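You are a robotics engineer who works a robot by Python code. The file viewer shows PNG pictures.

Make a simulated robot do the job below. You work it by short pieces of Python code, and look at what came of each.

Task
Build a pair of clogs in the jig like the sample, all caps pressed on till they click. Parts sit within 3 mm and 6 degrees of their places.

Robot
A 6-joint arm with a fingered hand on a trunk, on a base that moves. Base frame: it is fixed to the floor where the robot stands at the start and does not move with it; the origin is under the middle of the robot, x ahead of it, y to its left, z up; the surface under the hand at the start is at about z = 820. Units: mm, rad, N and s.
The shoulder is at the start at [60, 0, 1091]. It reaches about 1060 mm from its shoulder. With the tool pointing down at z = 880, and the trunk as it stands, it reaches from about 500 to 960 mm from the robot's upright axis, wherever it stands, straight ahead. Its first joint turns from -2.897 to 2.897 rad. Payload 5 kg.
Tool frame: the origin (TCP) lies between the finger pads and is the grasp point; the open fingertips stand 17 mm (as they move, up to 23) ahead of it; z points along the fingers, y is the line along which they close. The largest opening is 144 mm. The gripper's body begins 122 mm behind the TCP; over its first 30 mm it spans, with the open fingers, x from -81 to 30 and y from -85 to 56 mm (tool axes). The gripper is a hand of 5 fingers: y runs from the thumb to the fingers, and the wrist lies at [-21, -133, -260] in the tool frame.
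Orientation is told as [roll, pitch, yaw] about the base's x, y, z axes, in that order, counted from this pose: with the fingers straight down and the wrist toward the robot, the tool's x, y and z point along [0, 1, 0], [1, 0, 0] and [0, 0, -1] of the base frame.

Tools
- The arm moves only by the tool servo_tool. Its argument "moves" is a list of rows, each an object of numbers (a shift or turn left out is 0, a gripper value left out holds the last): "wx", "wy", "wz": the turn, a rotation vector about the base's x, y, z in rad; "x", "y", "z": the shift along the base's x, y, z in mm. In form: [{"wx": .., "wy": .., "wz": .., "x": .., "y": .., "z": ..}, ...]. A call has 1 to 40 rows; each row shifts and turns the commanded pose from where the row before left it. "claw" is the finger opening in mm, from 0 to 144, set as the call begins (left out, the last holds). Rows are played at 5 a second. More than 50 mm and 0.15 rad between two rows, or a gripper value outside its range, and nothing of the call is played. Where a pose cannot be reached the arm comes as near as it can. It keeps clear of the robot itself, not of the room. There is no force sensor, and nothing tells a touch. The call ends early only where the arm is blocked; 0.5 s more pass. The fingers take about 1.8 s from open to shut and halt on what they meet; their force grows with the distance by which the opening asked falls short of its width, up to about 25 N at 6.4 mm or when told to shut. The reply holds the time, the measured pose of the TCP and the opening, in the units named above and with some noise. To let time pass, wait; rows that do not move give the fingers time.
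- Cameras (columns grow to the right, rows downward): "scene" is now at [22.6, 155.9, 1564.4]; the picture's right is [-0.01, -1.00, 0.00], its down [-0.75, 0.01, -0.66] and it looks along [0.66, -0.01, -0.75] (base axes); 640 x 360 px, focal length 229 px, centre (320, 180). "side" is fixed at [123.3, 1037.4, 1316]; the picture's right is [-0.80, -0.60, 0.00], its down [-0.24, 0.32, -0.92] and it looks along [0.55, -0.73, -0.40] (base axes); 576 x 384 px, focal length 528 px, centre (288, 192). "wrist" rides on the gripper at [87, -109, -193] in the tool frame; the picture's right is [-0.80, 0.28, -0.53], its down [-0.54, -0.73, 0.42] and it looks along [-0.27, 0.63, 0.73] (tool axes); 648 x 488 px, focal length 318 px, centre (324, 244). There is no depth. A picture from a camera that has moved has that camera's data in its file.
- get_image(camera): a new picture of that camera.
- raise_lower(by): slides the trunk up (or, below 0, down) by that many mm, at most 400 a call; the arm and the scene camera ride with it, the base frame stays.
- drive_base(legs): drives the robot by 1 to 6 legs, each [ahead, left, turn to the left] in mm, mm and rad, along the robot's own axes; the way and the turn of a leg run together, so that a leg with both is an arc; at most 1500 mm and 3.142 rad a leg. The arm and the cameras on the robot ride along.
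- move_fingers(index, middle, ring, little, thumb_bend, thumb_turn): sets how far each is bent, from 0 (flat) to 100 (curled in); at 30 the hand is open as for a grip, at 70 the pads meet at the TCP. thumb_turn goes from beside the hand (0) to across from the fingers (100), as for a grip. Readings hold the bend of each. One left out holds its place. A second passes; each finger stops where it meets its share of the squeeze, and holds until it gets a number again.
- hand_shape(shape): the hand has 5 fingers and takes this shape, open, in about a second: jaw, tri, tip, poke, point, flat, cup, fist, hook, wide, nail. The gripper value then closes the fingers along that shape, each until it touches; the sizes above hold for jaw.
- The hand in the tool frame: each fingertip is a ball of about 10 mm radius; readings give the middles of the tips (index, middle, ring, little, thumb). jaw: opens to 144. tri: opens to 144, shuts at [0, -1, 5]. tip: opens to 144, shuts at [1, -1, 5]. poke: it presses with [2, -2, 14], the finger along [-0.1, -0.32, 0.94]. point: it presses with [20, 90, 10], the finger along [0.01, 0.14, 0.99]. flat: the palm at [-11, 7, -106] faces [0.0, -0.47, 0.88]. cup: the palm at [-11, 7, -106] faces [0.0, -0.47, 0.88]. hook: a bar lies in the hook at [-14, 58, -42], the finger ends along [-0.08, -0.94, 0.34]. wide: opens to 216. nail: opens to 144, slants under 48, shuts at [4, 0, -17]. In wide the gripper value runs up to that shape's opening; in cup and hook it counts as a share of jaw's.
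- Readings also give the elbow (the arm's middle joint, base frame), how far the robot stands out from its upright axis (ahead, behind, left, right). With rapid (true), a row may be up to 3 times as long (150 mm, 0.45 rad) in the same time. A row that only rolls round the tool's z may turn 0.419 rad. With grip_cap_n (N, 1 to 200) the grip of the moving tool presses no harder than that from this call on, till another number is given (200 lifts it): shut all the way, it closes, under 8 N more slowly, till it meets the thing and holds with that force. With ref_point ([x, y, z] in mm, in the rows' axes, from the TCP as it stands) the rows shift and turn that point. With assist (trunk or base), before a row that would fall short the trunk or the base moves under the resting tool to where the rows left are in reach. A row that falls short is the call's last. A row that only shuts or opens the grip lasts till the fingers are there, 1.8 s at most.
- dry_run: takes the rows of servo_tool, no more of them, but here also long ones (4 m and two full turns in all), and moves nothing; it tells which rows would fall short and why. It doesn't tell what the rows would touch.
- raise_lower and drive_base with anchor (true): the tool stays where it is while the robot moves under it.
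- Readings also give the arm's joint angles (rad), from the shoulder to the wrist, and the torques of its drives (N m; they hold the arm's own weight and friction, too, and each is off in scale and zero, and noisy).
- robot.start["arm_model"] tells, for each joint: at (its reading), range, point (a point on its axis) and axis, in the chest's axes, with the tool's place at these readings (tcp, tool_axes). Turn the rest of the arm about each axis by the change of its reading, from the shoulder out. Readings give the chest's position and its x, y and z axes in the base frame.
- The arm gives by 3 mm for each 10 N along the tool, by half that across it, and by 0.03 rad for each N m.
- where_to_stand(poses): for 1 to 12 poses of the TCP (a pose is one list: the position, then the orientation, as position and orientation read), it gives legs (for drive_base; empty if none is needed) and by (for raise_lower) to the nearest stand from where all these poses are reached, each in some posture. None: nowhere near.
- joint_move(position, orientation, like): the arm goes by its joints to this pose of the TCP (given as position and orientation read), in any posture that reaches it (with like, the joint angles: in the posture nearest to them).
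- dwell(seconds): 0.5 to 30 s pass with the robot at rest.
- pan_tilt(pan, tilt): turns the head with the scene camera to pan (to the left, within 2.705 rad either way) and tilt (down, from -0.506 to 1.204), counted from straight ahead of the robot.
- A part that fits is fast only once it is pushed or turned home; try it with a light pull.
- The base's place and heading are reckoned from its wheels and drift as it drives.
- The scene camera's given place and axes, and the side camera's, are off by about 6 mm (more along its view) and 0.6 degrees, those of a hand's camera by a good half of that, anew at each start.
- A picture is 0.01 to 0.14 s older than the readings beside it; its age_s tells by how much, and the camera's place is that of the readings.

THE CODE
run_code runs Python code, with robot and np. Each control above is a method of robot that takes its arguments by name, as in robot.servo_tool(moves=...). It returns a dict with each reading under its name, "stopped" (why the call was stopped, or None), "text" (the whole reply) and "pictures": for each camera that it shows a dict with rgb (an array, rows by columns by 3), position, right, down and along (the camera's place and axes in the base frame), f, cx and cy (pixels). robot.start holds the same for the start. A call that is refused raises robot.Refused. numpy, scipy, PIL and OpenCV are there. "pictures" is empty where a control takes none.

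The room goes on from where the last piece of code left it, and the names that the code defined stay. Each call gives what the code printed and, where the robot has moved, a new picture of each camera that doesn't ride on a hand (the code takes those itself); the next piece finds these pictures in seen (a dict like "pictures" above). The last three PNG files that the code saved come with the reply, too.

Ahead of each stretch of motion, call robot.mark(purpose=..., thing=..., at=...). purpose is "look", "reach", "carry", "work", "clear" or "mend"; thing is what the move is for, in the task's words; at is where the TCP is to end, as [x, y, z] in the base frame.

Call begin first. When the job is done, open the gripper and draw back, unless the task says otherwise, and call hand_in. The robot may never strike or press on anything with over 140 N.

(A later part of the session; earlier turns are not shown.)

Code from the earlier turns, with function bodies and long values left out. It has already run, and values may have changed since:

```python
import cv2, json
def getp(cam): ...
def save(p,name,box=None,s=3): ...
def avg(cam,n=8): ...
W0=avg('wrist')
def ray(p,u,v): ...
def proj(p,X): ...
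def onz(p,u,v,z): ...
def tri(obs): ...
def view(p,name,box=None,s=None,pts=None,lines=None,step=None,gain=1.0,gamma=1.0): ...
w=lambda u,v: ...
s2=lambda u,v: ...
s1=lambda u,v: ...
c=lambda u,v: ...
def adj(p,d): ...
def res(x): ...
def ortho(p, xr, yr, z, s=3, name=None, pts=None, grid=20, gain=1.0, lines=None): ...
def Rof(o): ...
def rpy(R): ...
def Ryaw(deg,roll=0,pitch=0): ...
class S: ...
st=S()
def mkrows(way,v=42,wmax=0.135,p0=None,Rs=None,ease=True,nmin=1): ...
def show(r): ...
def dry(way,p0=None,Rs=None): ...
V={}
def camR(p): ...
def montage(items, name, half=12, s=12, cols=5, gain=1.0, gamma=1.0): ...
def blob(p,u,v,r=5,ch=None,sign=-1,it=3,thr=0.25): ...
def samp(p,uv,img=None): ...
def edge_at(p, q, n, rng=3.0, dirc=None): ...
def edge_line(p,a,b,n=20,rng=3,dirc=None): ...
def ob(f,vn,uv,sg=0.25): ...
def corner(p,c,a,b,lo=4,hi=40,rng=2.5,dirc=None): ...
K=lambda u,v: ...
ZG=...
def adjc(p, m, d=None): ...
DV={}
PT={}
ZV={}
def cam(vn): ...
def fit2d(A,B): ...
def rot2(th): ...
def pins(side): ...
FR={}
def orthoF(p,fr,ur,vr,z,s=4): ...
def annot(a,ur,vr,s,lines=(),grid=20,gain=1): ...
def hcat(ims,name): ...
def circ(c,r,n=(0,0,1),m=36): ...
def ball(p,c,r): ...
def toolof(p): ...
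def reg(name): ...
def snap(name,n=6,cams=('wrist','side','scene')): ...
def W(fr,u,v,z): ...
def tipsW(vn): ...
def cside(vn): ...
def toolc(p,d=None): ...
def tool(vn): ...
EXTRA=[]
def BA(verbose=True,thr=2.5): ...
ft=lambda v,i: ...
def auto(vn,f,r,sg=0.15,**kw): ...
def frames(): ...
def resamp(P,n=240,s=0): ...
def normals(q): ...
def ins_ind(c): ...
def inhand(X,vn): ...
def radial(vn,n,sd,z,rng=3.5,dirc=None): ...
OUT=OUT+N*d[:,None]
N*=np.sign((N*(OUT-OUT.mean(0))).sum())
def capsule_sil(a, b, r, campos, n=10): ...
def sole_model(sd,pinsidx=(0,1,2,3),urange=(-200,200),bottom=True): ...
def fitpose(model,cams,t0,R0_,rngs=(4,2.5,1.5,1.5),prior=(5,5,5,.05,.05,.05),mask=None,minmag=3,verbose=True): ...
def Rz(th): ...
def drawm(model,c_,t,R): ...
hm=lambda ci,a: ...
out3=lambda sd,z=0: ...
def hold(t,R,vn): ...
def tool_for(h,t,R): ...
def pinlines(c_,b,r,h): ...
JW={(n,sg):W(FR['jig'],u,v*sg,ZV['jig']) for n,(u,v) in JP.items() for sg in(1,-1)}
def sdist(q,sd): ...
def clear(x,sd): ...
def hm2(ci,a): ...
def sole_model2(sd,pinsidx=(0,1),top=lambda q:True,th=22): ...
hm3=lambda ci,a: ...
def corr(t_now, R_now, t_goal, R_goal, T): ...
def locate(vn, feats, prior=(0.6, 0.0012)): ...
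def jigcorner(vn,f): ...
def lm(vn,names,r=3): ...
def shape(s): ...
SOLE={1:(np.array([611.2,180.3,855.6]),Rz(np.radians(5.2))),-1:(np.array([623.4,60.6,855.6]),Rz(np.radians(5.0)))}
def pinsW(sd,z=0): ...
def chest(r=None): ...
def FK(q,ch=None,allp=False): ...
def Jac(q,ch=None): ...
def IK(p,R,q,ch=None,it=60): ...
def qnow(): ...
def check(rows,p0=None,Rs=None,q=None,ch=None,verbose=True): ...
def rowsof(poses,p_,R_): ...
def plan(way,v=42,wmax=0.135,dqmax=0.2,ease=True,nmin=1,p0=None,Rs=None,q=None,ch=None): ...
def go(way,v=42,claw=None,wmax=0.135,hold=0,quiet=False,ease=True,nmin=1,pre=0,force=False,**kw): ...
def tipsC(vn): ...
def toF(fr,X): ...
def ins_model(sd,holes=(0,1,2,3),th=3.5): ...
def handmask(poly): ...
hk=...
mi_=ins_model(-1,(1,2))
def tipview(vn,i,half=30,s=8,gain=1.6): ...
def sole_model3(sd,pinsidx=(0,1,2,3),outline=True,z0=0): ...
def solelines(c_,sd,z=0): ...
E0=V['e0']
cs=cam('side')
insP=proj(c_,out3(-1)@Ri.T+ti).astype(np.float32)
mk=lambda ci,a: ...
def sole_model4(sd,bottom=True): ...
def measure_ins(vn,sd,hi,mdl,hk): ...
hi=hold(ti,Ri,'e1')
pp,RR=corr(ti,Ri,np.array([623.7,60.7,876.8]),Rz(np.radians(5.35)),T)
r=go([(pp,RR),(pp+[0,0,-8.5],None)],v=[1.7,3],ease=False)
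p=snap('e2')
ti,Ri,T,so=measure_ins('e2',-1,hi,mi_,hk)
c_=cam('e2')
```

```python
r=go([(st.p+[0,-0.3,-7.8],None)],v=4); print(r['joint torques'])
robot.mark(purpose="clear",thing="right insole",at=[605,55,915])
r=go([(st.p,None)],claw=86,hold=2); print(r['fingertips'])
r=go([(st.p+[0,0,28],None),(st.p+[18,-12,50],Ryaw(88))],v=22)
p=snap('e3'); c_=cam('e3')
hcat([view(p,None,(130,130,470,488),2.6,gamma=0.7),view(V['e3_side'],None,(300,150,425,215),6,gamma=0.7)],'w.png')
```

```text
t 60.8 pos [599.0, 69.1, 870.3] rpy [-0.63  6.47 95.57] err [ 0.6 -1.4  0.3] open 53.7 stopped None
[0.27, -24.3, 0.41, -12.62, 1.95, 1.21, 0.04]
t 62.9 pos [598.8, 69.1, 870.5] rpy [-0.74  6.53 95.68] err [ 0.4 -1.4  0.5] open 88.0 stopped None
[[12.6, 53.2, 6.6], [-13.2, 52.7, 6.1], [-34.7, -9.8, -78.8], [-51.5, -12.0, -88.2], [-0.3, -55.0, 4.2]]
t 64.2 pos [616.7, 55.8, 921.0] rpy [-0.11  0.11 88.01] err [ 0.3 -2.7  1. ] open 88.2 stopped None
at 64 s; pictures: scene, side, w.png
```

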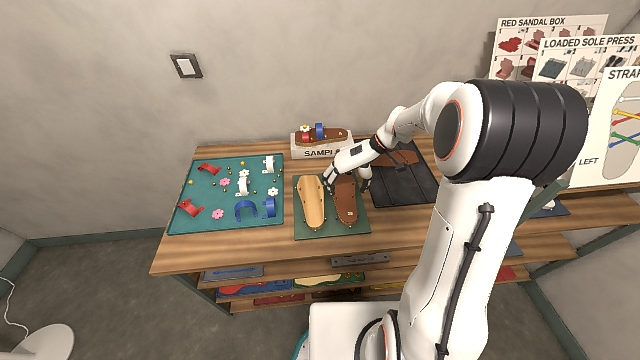

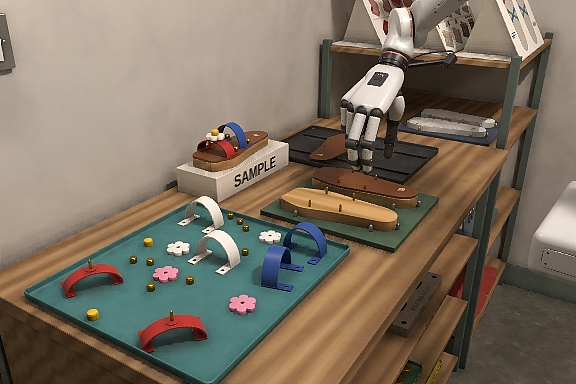

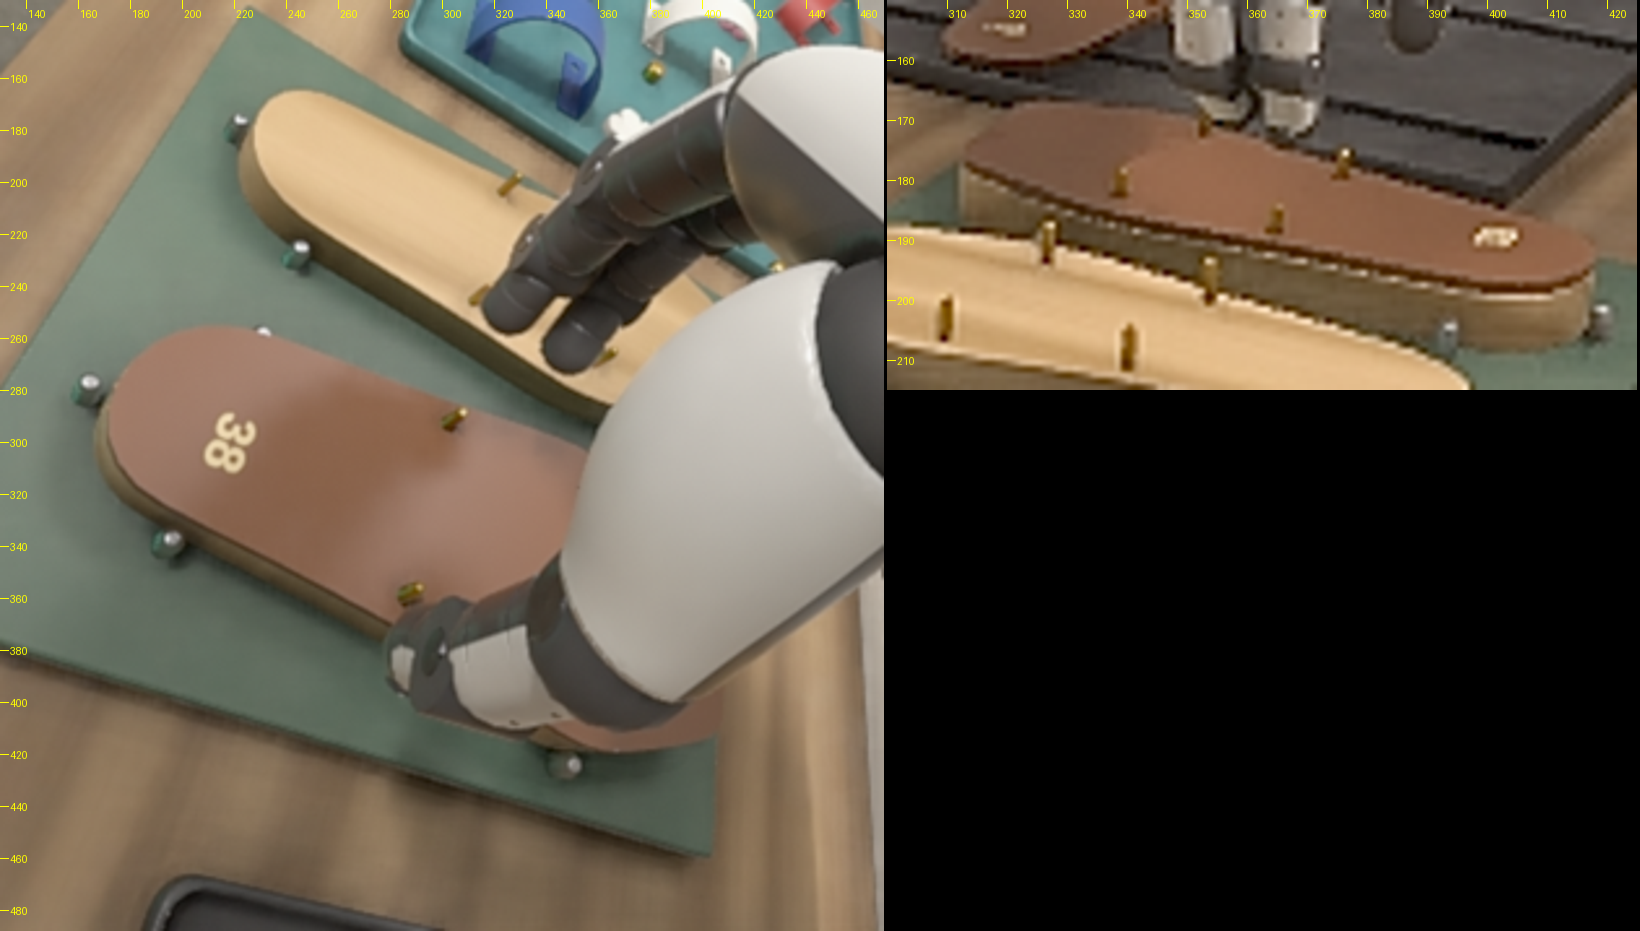

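```python
frames()
g=W(FR['i2'],21,0.9,853); print(g)
robot.mark(purpose="reach",thing="left insole",at=[float(g[0]),float(g[1]),839])
Rg=Ryaw(5.2,0,-0.5)
way=[(g+[-25,22,40],Ryaw(14)),(g,Rg)]
print(plan(way,v=[40,20])[3])
r=go(way,v=[40,20],claw=100); print(r['fingertips'])
p=snap('f0'); c_=cam('f0')
mi2=ins_model(1,(2,3,0))
hk2=handmask([(312,225),(312,262),(338,280),(352,292),(343,338),(275,365),(268,400),(285,420),(330,428),(400,410),(500,330),(500,150),(350,170)])
ti,Ri=fitpose(mi2,[c_],np.r_[FR['i2'][0],ZV['ins']],Rz(FR['i2'][1]),mask=hk2,prior=(5,5,5,.003,.003,.02))
print(((tipsC('f0')[[0,1,4]]-ti)@Ri).round(1).tolist())
view(p,'w.png',(100,150,470,480),lines=[proj(c_,out3(1)@Ri.T+ti)]+[ball(c_,f,9) for f in tipsC('f0')[[0,1,4]]],gamma=0.7,s=2.5)
```

```text
s1 [ 773.68 -200.41] 95.28 0.18
s2 [ 957.7  -184.32] 95.35 0.17
i1 [ 673.35 -179.71] -84.82 0.2
i2 [ 857.82 -160.96] -84.86 0.21
[ 860.6  -181.79  853.  ]
{'n': 14, 'err': np.float64(0.0), 'q6': np.float64(0.5), 'marg': np.float64(0.54), 'q': array([ 0.35,  0.77,  1.42,  0.54,  0.5 , -1.1 ])}
t 67.6 pos [861.8, -183.0, 853.7] rpy [-0.23 -0.23  4.93] err [ 1.2 -1.2  0.7] open 102.9 stopped None
[[12.0, 60.3, 5.5], [-12.7, 60.6, 6.0], [-35.2, -9.6, -77.6], [-51.5, -12.0, -88.2], [-0.6, -62.3, 4.8]]
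fit [ 855.91 -160.21  834.41] rpy [ -0.08  -0.02 -84.87] n 82 med px 0.1 sd [0.14 0.1  0.24 0.09 0.2  0.09]
[[12.0, 62.1, 12.3], [36.7, 62.2, 11.9], [24.0, -60.6, 12.4]]
at 68 s; pictures: scene, side, w.png
```

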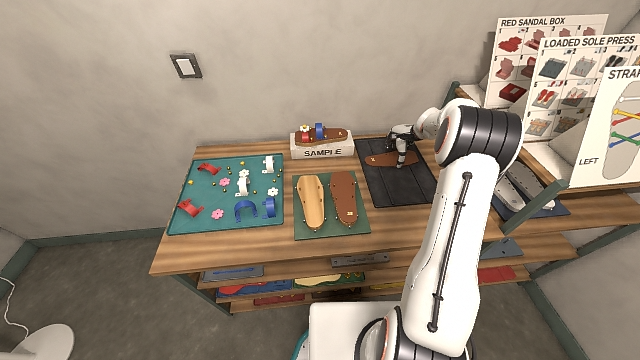

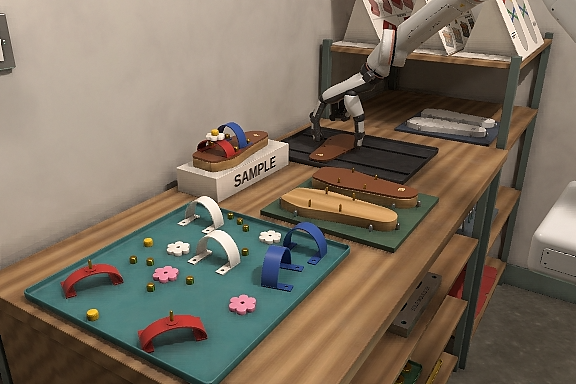

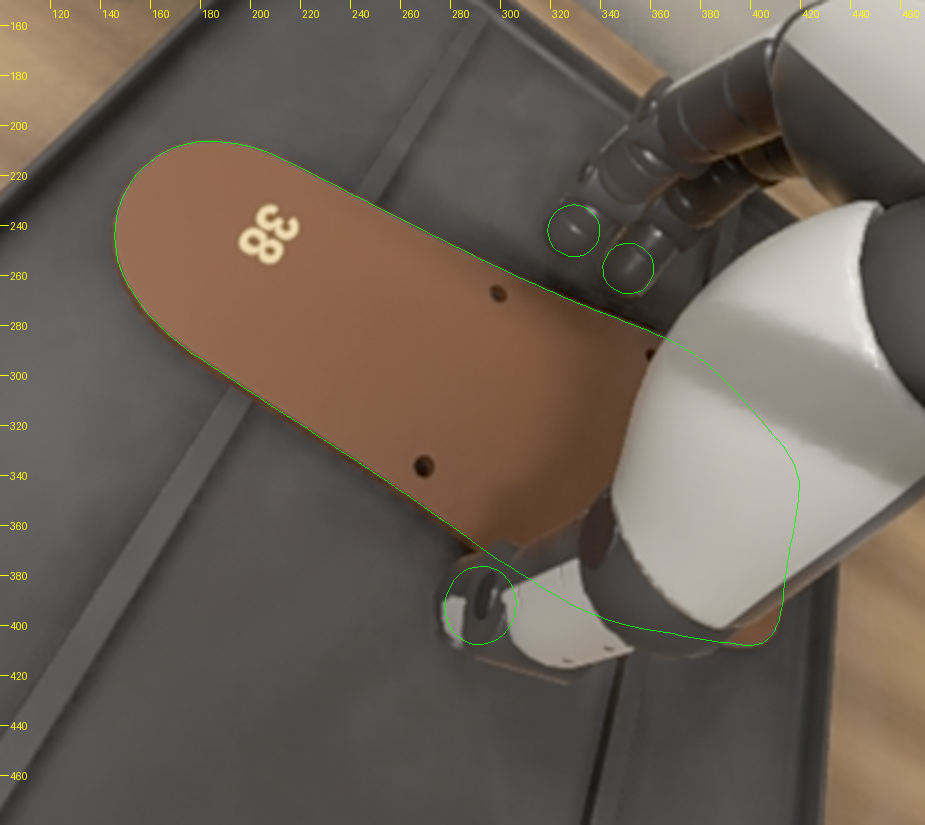

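```python
r=go([(st.p+[0,1.0,-13.0],None)],v=6); print(r['joint torques'],st.log[-2][2]['joint torques'])
r=go([(st.p,None)],claw=52,hold=5,grip_cap_n=12); print(r['fingertips'],r['joint torques'])
p=snap('f1')
robot.mark(purpose="carry",thing="left insole",at=[634,184,866])
r=go([(st.p+[0,0,8],None),(st.p+[-4,2,28],None)],v=[5,12]); print(r['fingertips'])
p=snap('f2')
mi2=ins_model(1,(2,3))
t1,R1=fitpose(mi2,[cam('f1')],ti,Ri,mask=hk2,rngs=(5,3,2,1.5)); print(((tipsC('f1')[[0,1,4]]-t1)@R1).round(1).tolist())
hi=hold(t1,R1,'f1'); T,Qq=tool('f2')
ti,Ri=fitpose(mi2,[cam('f2')],T+Qq@hi[0],Qq@hi[1],mask=hk2,rngs=(8,6,4,3,2,1.5),prior=(8,8,8,.1,.1,.1)); print(((tipsC('f2')[[0,1,4]]-ti)@Ri).round(1).tolist())
hcat([view(V['f2'],None,(130,170,470,470),2.4,lines=[proj(cam('f2'),out3(1)@Ri.T+ti)],gamma=0.7),view(V['f2_side'],None,(295,105,385,175),8,gamma=0.7,lines=[proj(cs,out3(1)@Ri.T+ti)])],'w.png')
```

```text
t 69.5 pos [861.2, -182.5, 840.7] rpy [-0.4  -0.34  5.04] err [ 0.6 -1.7  0.7] open 100.0 stopped None
[-0.19, -34.14, 0.38, -16.68, 1.09, -0.89, 0.08] [-0.19, -34.77, 0.06, -16.75, 1.0, -0.69, 0.06]
t 71.2 pos [861.3, -182.5, 840.6] rpy [-0.4  -0.29  4.98] err [ 0.7 -1.7  0.6] open 81.6 stopped None
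[[13.3, 46.1, 6.1], [-12.4, 51.1, 4.9], [-35.0, -9.9, -89.2], [-50.8, -9.0, -98.0], [0.0, -55.9, 3.6]] [0.32, -35.22, 0.33, -16.29, 1.17, -0.94, 0.06]
t 72.8 pos [856.7, -180.2, 870.0] rpy [-0.4  -0.29  5.1 ] err [ 0.1 -1.4  2. ] open 80.8 stopped None
[[13.3, 46.1, 6.1], [-12.4, 51.1, 4.9], [-34.4, -5.6, -93.2], [-51.8, -8.4, -100.0], [1.2, -56.0, 4.0]]
fit [ 855.15 -163.19  835.25] rpy [ -0.12  -0.28 -85.21] n 86 med px 0.08 sd [0.12 0.1  0.22 0.13 0.25 0.09]
[[8.2, 50.8, -1.0], [33.8, 55.9, 0.2], [21.7, -51.1, 0.8]]
fit [ 849.56 -160.67  864.01] rpy [ -0.3   -0.04 -85.77] n 86 med px 0.1 sd [0.12 0.1  0.2  0.12 0.25 0.09]
[[8.1, 50.9, -0.8], [33.7, 56.2, 0.6], [21.3, -51.1, 0.3]]
at 73 s; pictures: scene, side, w.png
```

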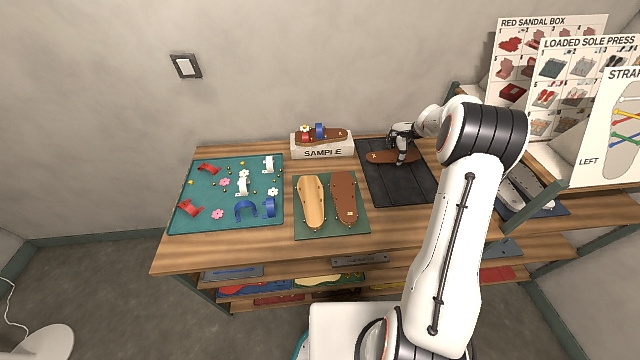

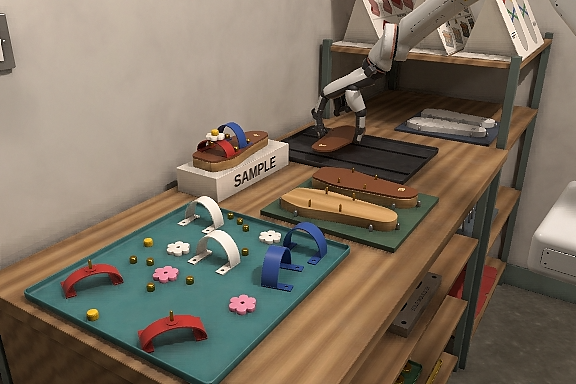

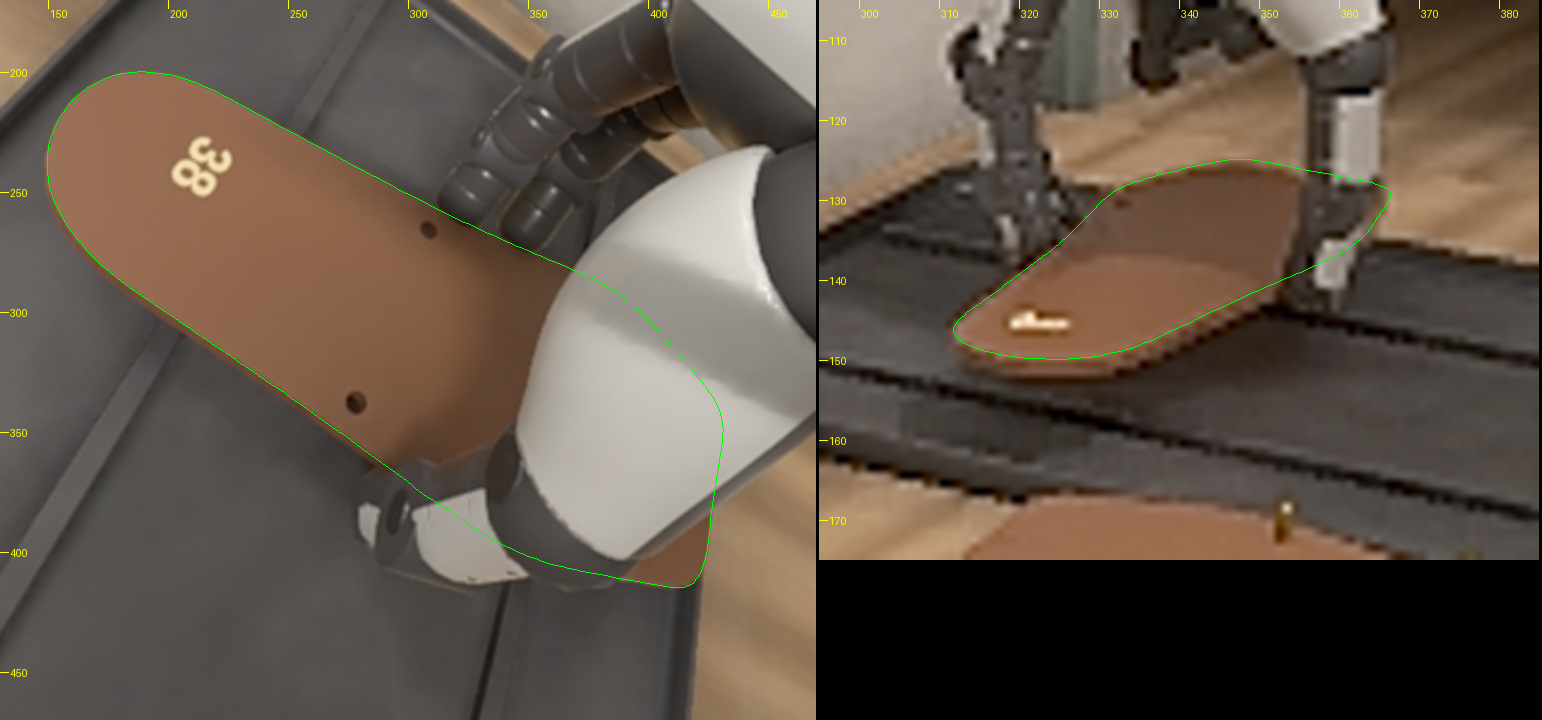

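```python
c_=cam('e3')
HP3=[(312,235),(312,262),(340,280),(352,292),(343,338),(275,365),(268,400),(285,420),(330,428),(400,410),(500,330),(648,488),(648,140),(400,140),(345,180)]
sL=fitpose(sole_model3(1,(2,)),[c_],*SOLE[1],mask=handmask(HP3),prior=(3,3,0.1,1e-4,1e-4,0.02),rngs=(3,2,1.5))
def pin_model(sd,idx,z0): 
    return lambda cp:[(X,n3,t3,None,1.0) for i in idx for X,n3,t3 in capsule_sil([*pins(sd)[i],z0],[*pins(sd)[i],14],2.0,cp)]
sR=fitpose(lambda cp:[(X+[0,0,4],a,b,d,w_) for X,a,b,d,w_ in ins_model(-1,())(cp)]+pin_model(-1,(2,3),4)(cp),[c_],*SOLE[-1],mask=handmask(HP3),prior=(3,3,0.1,1e-4,1e-4,0.02),rngs=(3,2,1.5))
hi=hold(ti,Ri,'f2')
tp,Q=tool_for(hi,np.r_[SOLE[1][0][:2],883],SOLE[1][1]); print(tp,np.degrees(rpy(Q)))
way=[((780,-135,905),Ryaw(25)),((665,85,905),Ryaw(80)),(tp+[2,-8,8],Ryaw(95)),(tp,Q)]
print(plan(way,v=[30,34,30,8],wmax=0.12)[3])
r=go(way,v=[30,34,30,8],wmax=0.12); print(r['fingertips'])
p=snap('f3'); ti,Ri,T,so=measure_ins('f3',1,hi,mi2,hk2); c_=cam('f3')
view(p,'w.png',(60,100,480,488),lines=[proj(c_,out3(1)@Ri.T+ti)]+solelines(c_,1)+solelines(c_,-1,4),gamma=0.8)
view(V['f3_side'],'sd.png',(270,160,410,240),lines=[proj(cs,circ(np.r_[q,0]@Ri.T+ti,2.7)) for q in pins(1)]+solelines(cs,1)[1:],gamma=0.8,s=9)
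```

```text
fit [610.54 181.63 855.41] rpy [ 0.   -0.    4.94] n 69 med px 0.1 sd [0.14 0.16 0.06 0.   0.   0.17]
fit [623.25  60.25 855.42] rpy [ 0.   -0.    4.99] n 89 med px 0.26 sd [0.19 0.11 0.06 0.   0.   0.09]
[632.24 187.33 887.89] [-0.32 -0.58 95.82]
{'n': 17, 'err': np.float64(0.0), 'q6': np.float64(0.5), 'marg': np.float64(0.61), 'q': array([-0.11,  0.48,  1.81,  0.47,  1.19, -2.39])}
t 77.3 pos [632.8, 185.7, 889.6] rpy [-0.23 -0.4  95.34] err [ 0.6 -1.6  1.7] open 80.6 stopped None
[[13.3, 46.1, 6.1], [-12.4, 51.1, 4.9], [-34.4, -5.6, -93.2], [-51.8, -8.4, -100.0], [1.2, -56.0, 4.0]]
fit [612.38 179.62 883.53] rpy [-0.29  0.45  4.94] n 79 med px 0.09 sd [0.1  0.16 0.22 0.25 0.14 0.11]
fit [610.45 180.4  855.4 ] rpy [ 0.   -0.    4.73] n 101 med px 0.25 sd [0.19 0.08 0.05 0.   0.   0.1 ]
fit [622.44  60.63 855.4 ] rpy [ 0.   -0.    5.71] n 75 med px 0.16 sd [0.12 0.07 0.05 0.   0.   0.08]
at 77 s; pictures: scene, side, w.png, sd.png
```

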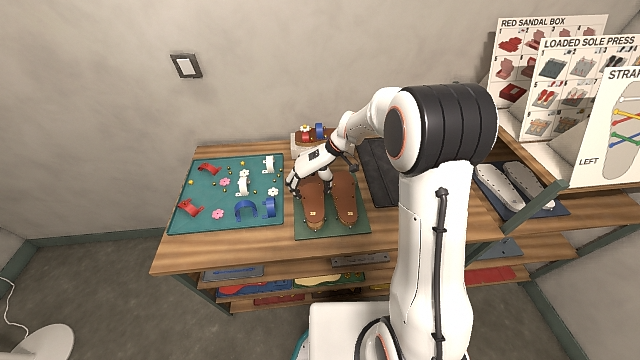

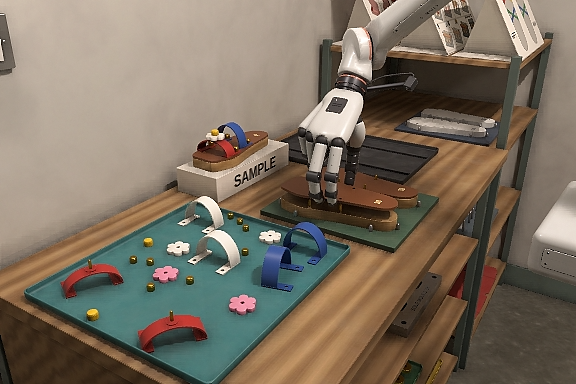

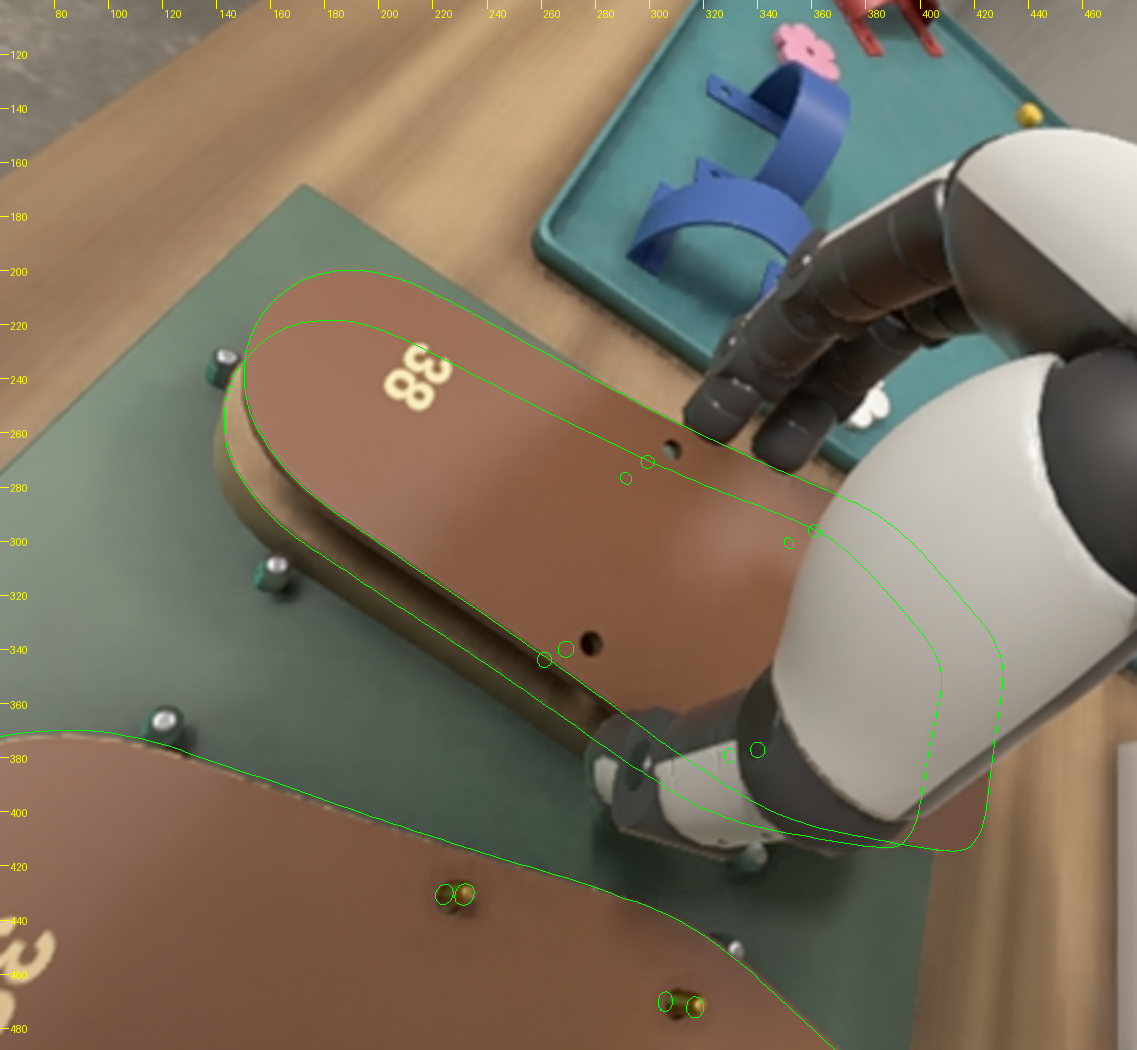

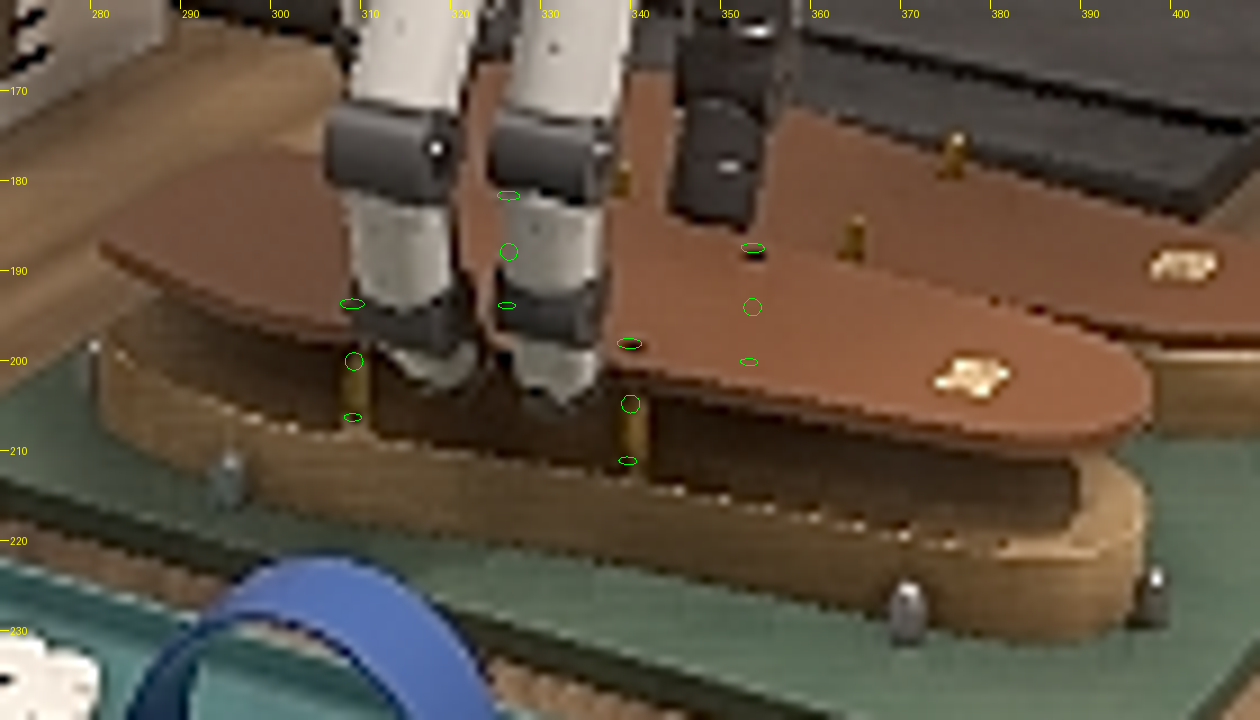

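```python
hi=hold(ti,Ri,'f3')
pp,RR=corr(ti,Ri,np.array([610.6,180.7,878.3]),Rz(np.radians(5.1)),T); print(pp-st.p)
r=go([(pp,RR)],v=3); 
p=snap('f4'); ti,Ri,T,so=measure_ins('f4',1,hi,mi2,hk2); c_=cam('f4')
fitpose(pin_model(-1,(0,2),4),[c_],*SOLE[-1],prior=(3,3,0.1,1e-4,1e-4,0.002),rngs=(3,2,1.5))
fitpose(pin_model(-1,(0,2),4),[cam('f3')],*SOLE[-1],prior=(3,3,0.1,1e-4,1e-4,0.002),rngs=(3,2,1.5))
```

```text
[-1.83  1.11 -5.03]
t 77.9 pos [631.2, 187.2, 884.8] rpy [-1.15 -0.86 95.74] err [ 0.8 -1.2  1.9] open 80.6 stopped None
fit [610.18 181.38 879.  ] rpy [ 0.15 -0.27  5.29] n 80 med px 0.09 sd [0.11 0.17 0.24 0.26 0.15 0.11]
fit [609.81 181.33 855.4 ] rpy [ 0.   -0.    4.88] n 112 med px 0.24 sd [0.21 0.06 0.05 0.   0.   0.09]
fit [621.86  61.39 855.4 ] rpy [ 0.   -0.    5.76] n 71 med px 0.17 sd [0.11 0.06 0.05 0.   0.   0.07]
fit [621.45  61.13 855.4 ] rpy [-0.   -0.    5.35] n 22 med px 0.5 sd [0.11 0.09 0.05 0.   0.   0.06]
fit [622.09  60.59 855.4 ] rpy [-0.   -0.    5.38] n 25 med px 0.48 sd [0.12 0.11 0.05 0.   0.   0.08]
at 78 s; pictures: scene, side
```

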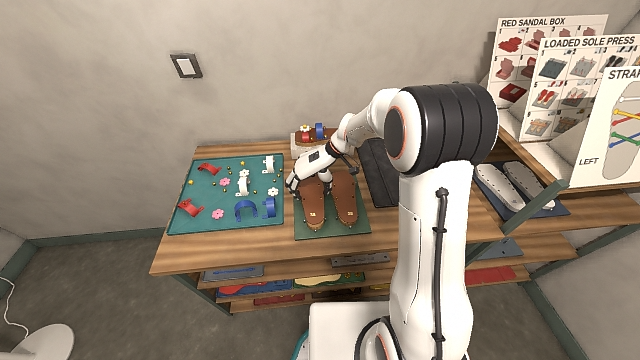

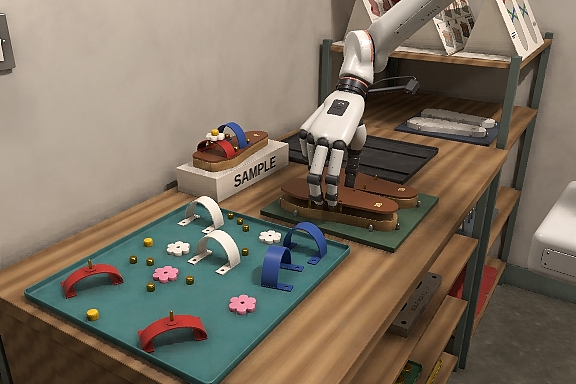

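```python
hi=hold(ti,Ri,'f4')
pp,RR=corr(ti,Ri,np.array([609.9,181.2,877.0]),Rz(np.radians(5.1)),T)
r=go([(pp,RR),(pp+[0,0,-10],None)],v=[2.1,3.4],ease=False); print(r['fingertips'],r['joint torques'],st.log[-2][2]['joint torques'])
p=snap('f5'); ti,Ri,T,so=measure_ins('f5',1,hi,mi2,hk2); c_=cam('f5'); print(hold(ti,Ri,'f5')[0],hi[0])
hcat([view(p,None,(130,170,470,470),2.4,gamma=0.7),view(V['f5_side'],None,(275,165,405,240),6,gamma=0.7)],'w.png')
```

```text
t 79.2 pos [631.3, 186.6, 872.6] rpy [-0.52 -0.74 95.74] err [ 1.1 -1.6  1.9] open 82.2 stopped None
[[11.3, 45.0, 5.6], [-12.4, 51.1, 4.9], [-34.4, -5.6, -93.2], [-51.8, -8.4, -100.0], [0.5, -56.7, 3.7]] [0.35, -27.35, -0.04, -13.59, 2.43, 1.49, 0.06] [0.01, -26.7, 0.07, -13.64, 2.51, 1.51, 0.04]
fit [610.65 179.27 865.6 ] rpy [ 0.74 -0.15  5.05] n 83 med px 0.1 sd [0.1  0.13 0.21 0.26 0.12 0.08]
fit [610.47 180.69 855.4 ] rpy [-0.  -0.   5.2] n 51 med px 0.04 sd [0.27 0.09 0.05 0.   0.   0.13]
fit [622.71  59.83 855.4 ] rpy [ 0.  -0.   5.7] n 72 med px 0.17 sd [0.13 0.06 0.05 0.   0.   0.07]
[21.39 -4.66  5.39] [21.53 -4.83  4.39]
at 79 s; pictures: scene, side, w.png
```

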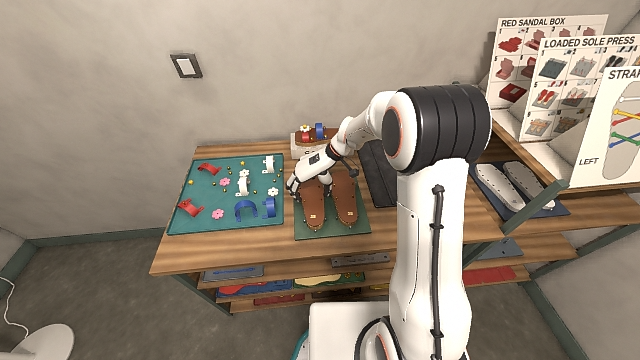

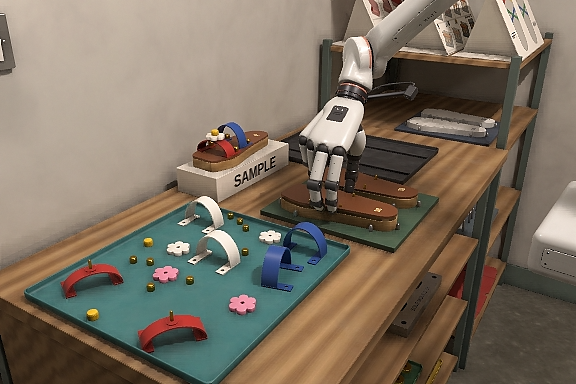

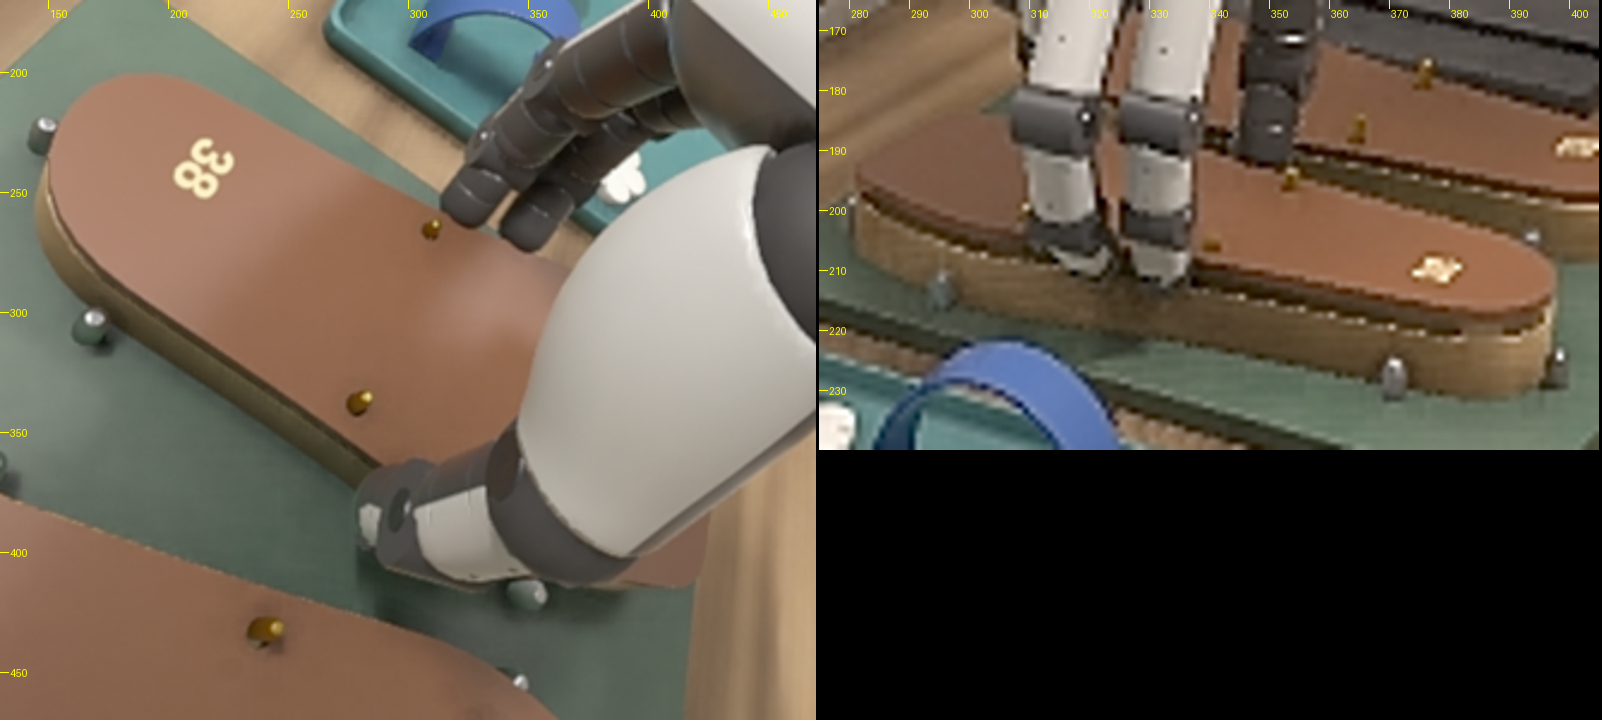

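```python
r=go([(st.p+[0,0.3,-5.5],None)],v=3)
robot.mark(purpose="clear",thing="left insole",at=[630,195,935])
r=go([(st.p,None)],claw=97,hold=2)
r=go([(st.p+[0,0,30],None),(np.array([630,195,935]),Ryaw(90))],v=24)
p=snap('f6'); c_=cam('f6')
view(p,'w.png',gamma=0.8)
```

```text
t 79.8 pos [630.8, 186.8, 867.3] rpy [-0.69 -0.74 95.68] err [ 0.6 -1.7  2.1] open 82.2 stopped None
t 81.5 pos [631.7, 187.9, 867.9] rpy [-0.57 -0.92 95.74] err [ 1.5 -0.6  2.7] open 97.9 stopped None
t 82.7 pos [631.1, 193.2, 935.9] rpy [-0.11  0.17 89.61] err [ 1.1 -1.8  0.9] open 97.9 stopped None
at 83 s; pictures: scene, side, w.png
```

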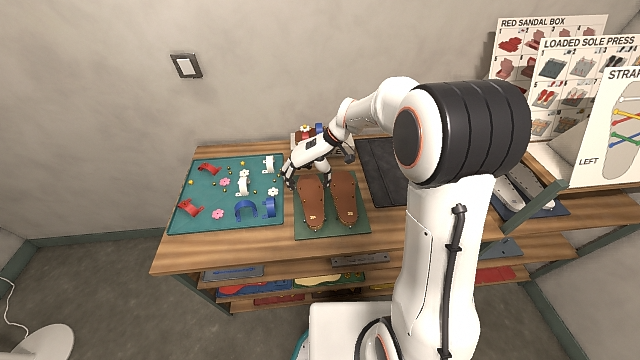

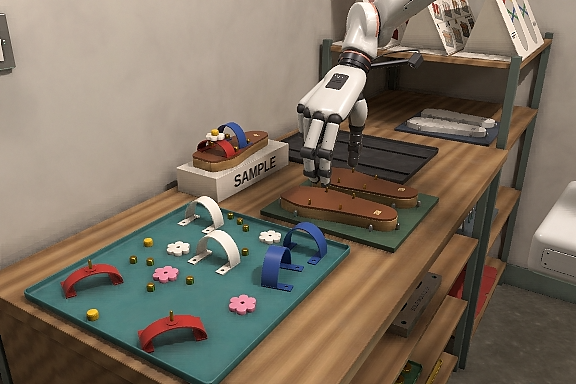

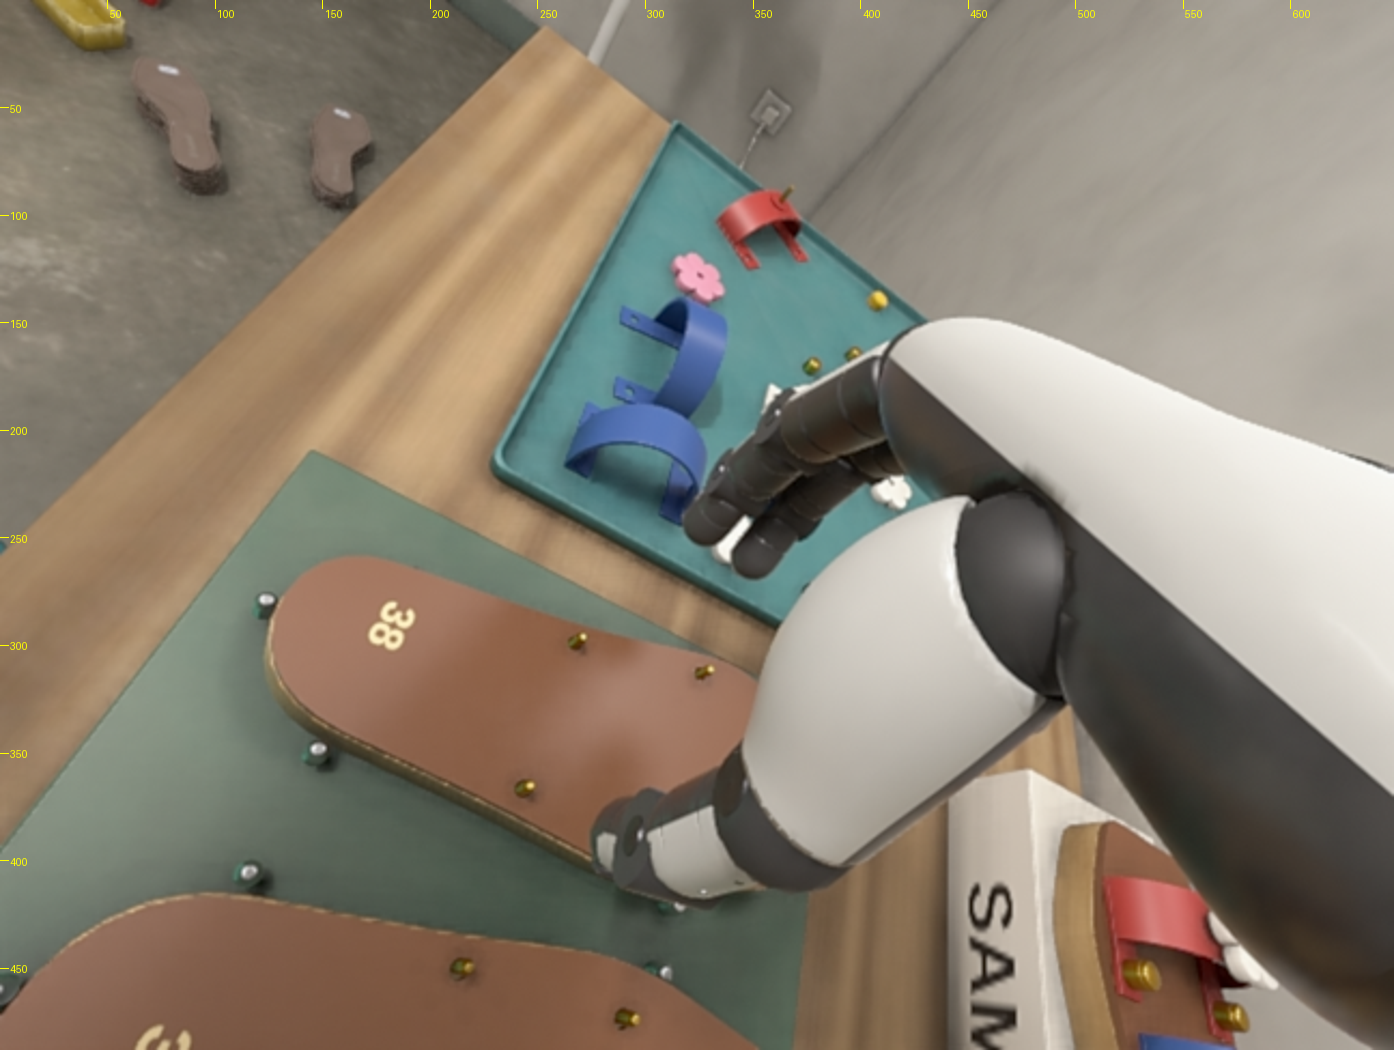

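```python
cs=cam('side'); V['sideN']=V['f6_side']
def sv(u,v): return (cs,10+u/4.4,180+v/4.4)
cw=cam('W0');ca=cam('a0');cf=cam('f6');ce=cam('e0')
locate('f6',[('jNL',corner(V['f6'],K(312,450),K(0,850),K(690,640)),0.3),('b2b',blob(V['f6'],*K(634,320),r=2.5),0.4),('b2a',blob(V['f6'],*K(629,392),r=2.5),0.4)],prior=(0.9,0.0012)); cf=cam('f6')
X,e=tri([sv(350,351),(cw,49,9),(ce,*K(976,102))][:2]+[(ce,*K(1113,283))]); print('r1 pin top',X,e)
X2,e=tri([sv(710,574),(ce,*K(976,102)),(cf,*K(793,188))]); print('r2 pin top',X2,e)
print('r1 holes',onz(cw,85.5,56.5,826.5),onz(ca,*K(100,158),826.5),onz(ca,*K(37,73),826.5))
print('r2 holes',onz(cf,*K(747,257),826.5),onz(cf,*K(799,251),826.5))
print({f:PT[f] for f in('b1a','b1b','b2a','b2b','fw1','fw2','w1h','w2h')})
montage([(V['a0'],K(60,115),'r1 a0'),(W0,(58,35),'r1 W0'),(V['f6'],K(762,228),'r2 f6'),(V['side'],(173,335),'r2 side'),(V['side'],(92,280),'r1 side'),(V['f6'],K(1170,950),'sample')],'m.png',44,5.5,3,gamma=0.8)
montage([(V['side'],(150.6,287),'g1'),(V['side'],(189.8,280),'g4'),(V['side'],(92.7,314.5),'y2'),(V['a1'],K(87,285),'g7'),(V['a1'],K(146,264),'g8'),(V['f6'],K(1141,976),'s'),(V['side'],(242.5,304),'fl'),(V['a1'],K(497,135),'sy')],'m2.png',15,12,4,gamma=0.8)
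```

```text
locate f6 [-0.73 -0.63 -0.89 -0.04  0.02  0.02] res [ 0.   0.   0.1  0.  -0.9  0. ]
r1 pin top [811.84 643.18 873.32] [array([0.07, 0.44]), array([0.21, 0.36]), array([ 0.59, -0.24])]
r2 pin top [605.89 653.73 874.18] [array([-0.02, -0.12]), array([-0.31,  0.63]), array([ 0.15, -0.63])]
r1 holes [820.93 598.43 826.5 ] [820.97 598.54 826.5 ] [851.72 665.36 826.5 ]
r2 holes [607.63 606.46 826.5 ] [648.06 671.5  826.5 ]
{'b1a': array([569.19, 359.96, 826.59]), 'b1b': array([631.51, 369.52, 826.59]), 'b2a': array([578.02, 396.2 , 826.59]), 'b2b': array([557.3 , 455.79, 826.6 ]), 'fw1': array([788.14, 479.96, 831.64]), 'fw2': array([682.32, 342.42, 831.65]), 'w1h': array([798.35, 393.67, 826.57]), 'w2h': array([674.94, 482.3 , 826.58])}
at 83 s; pictures: m.png, m2.png
```

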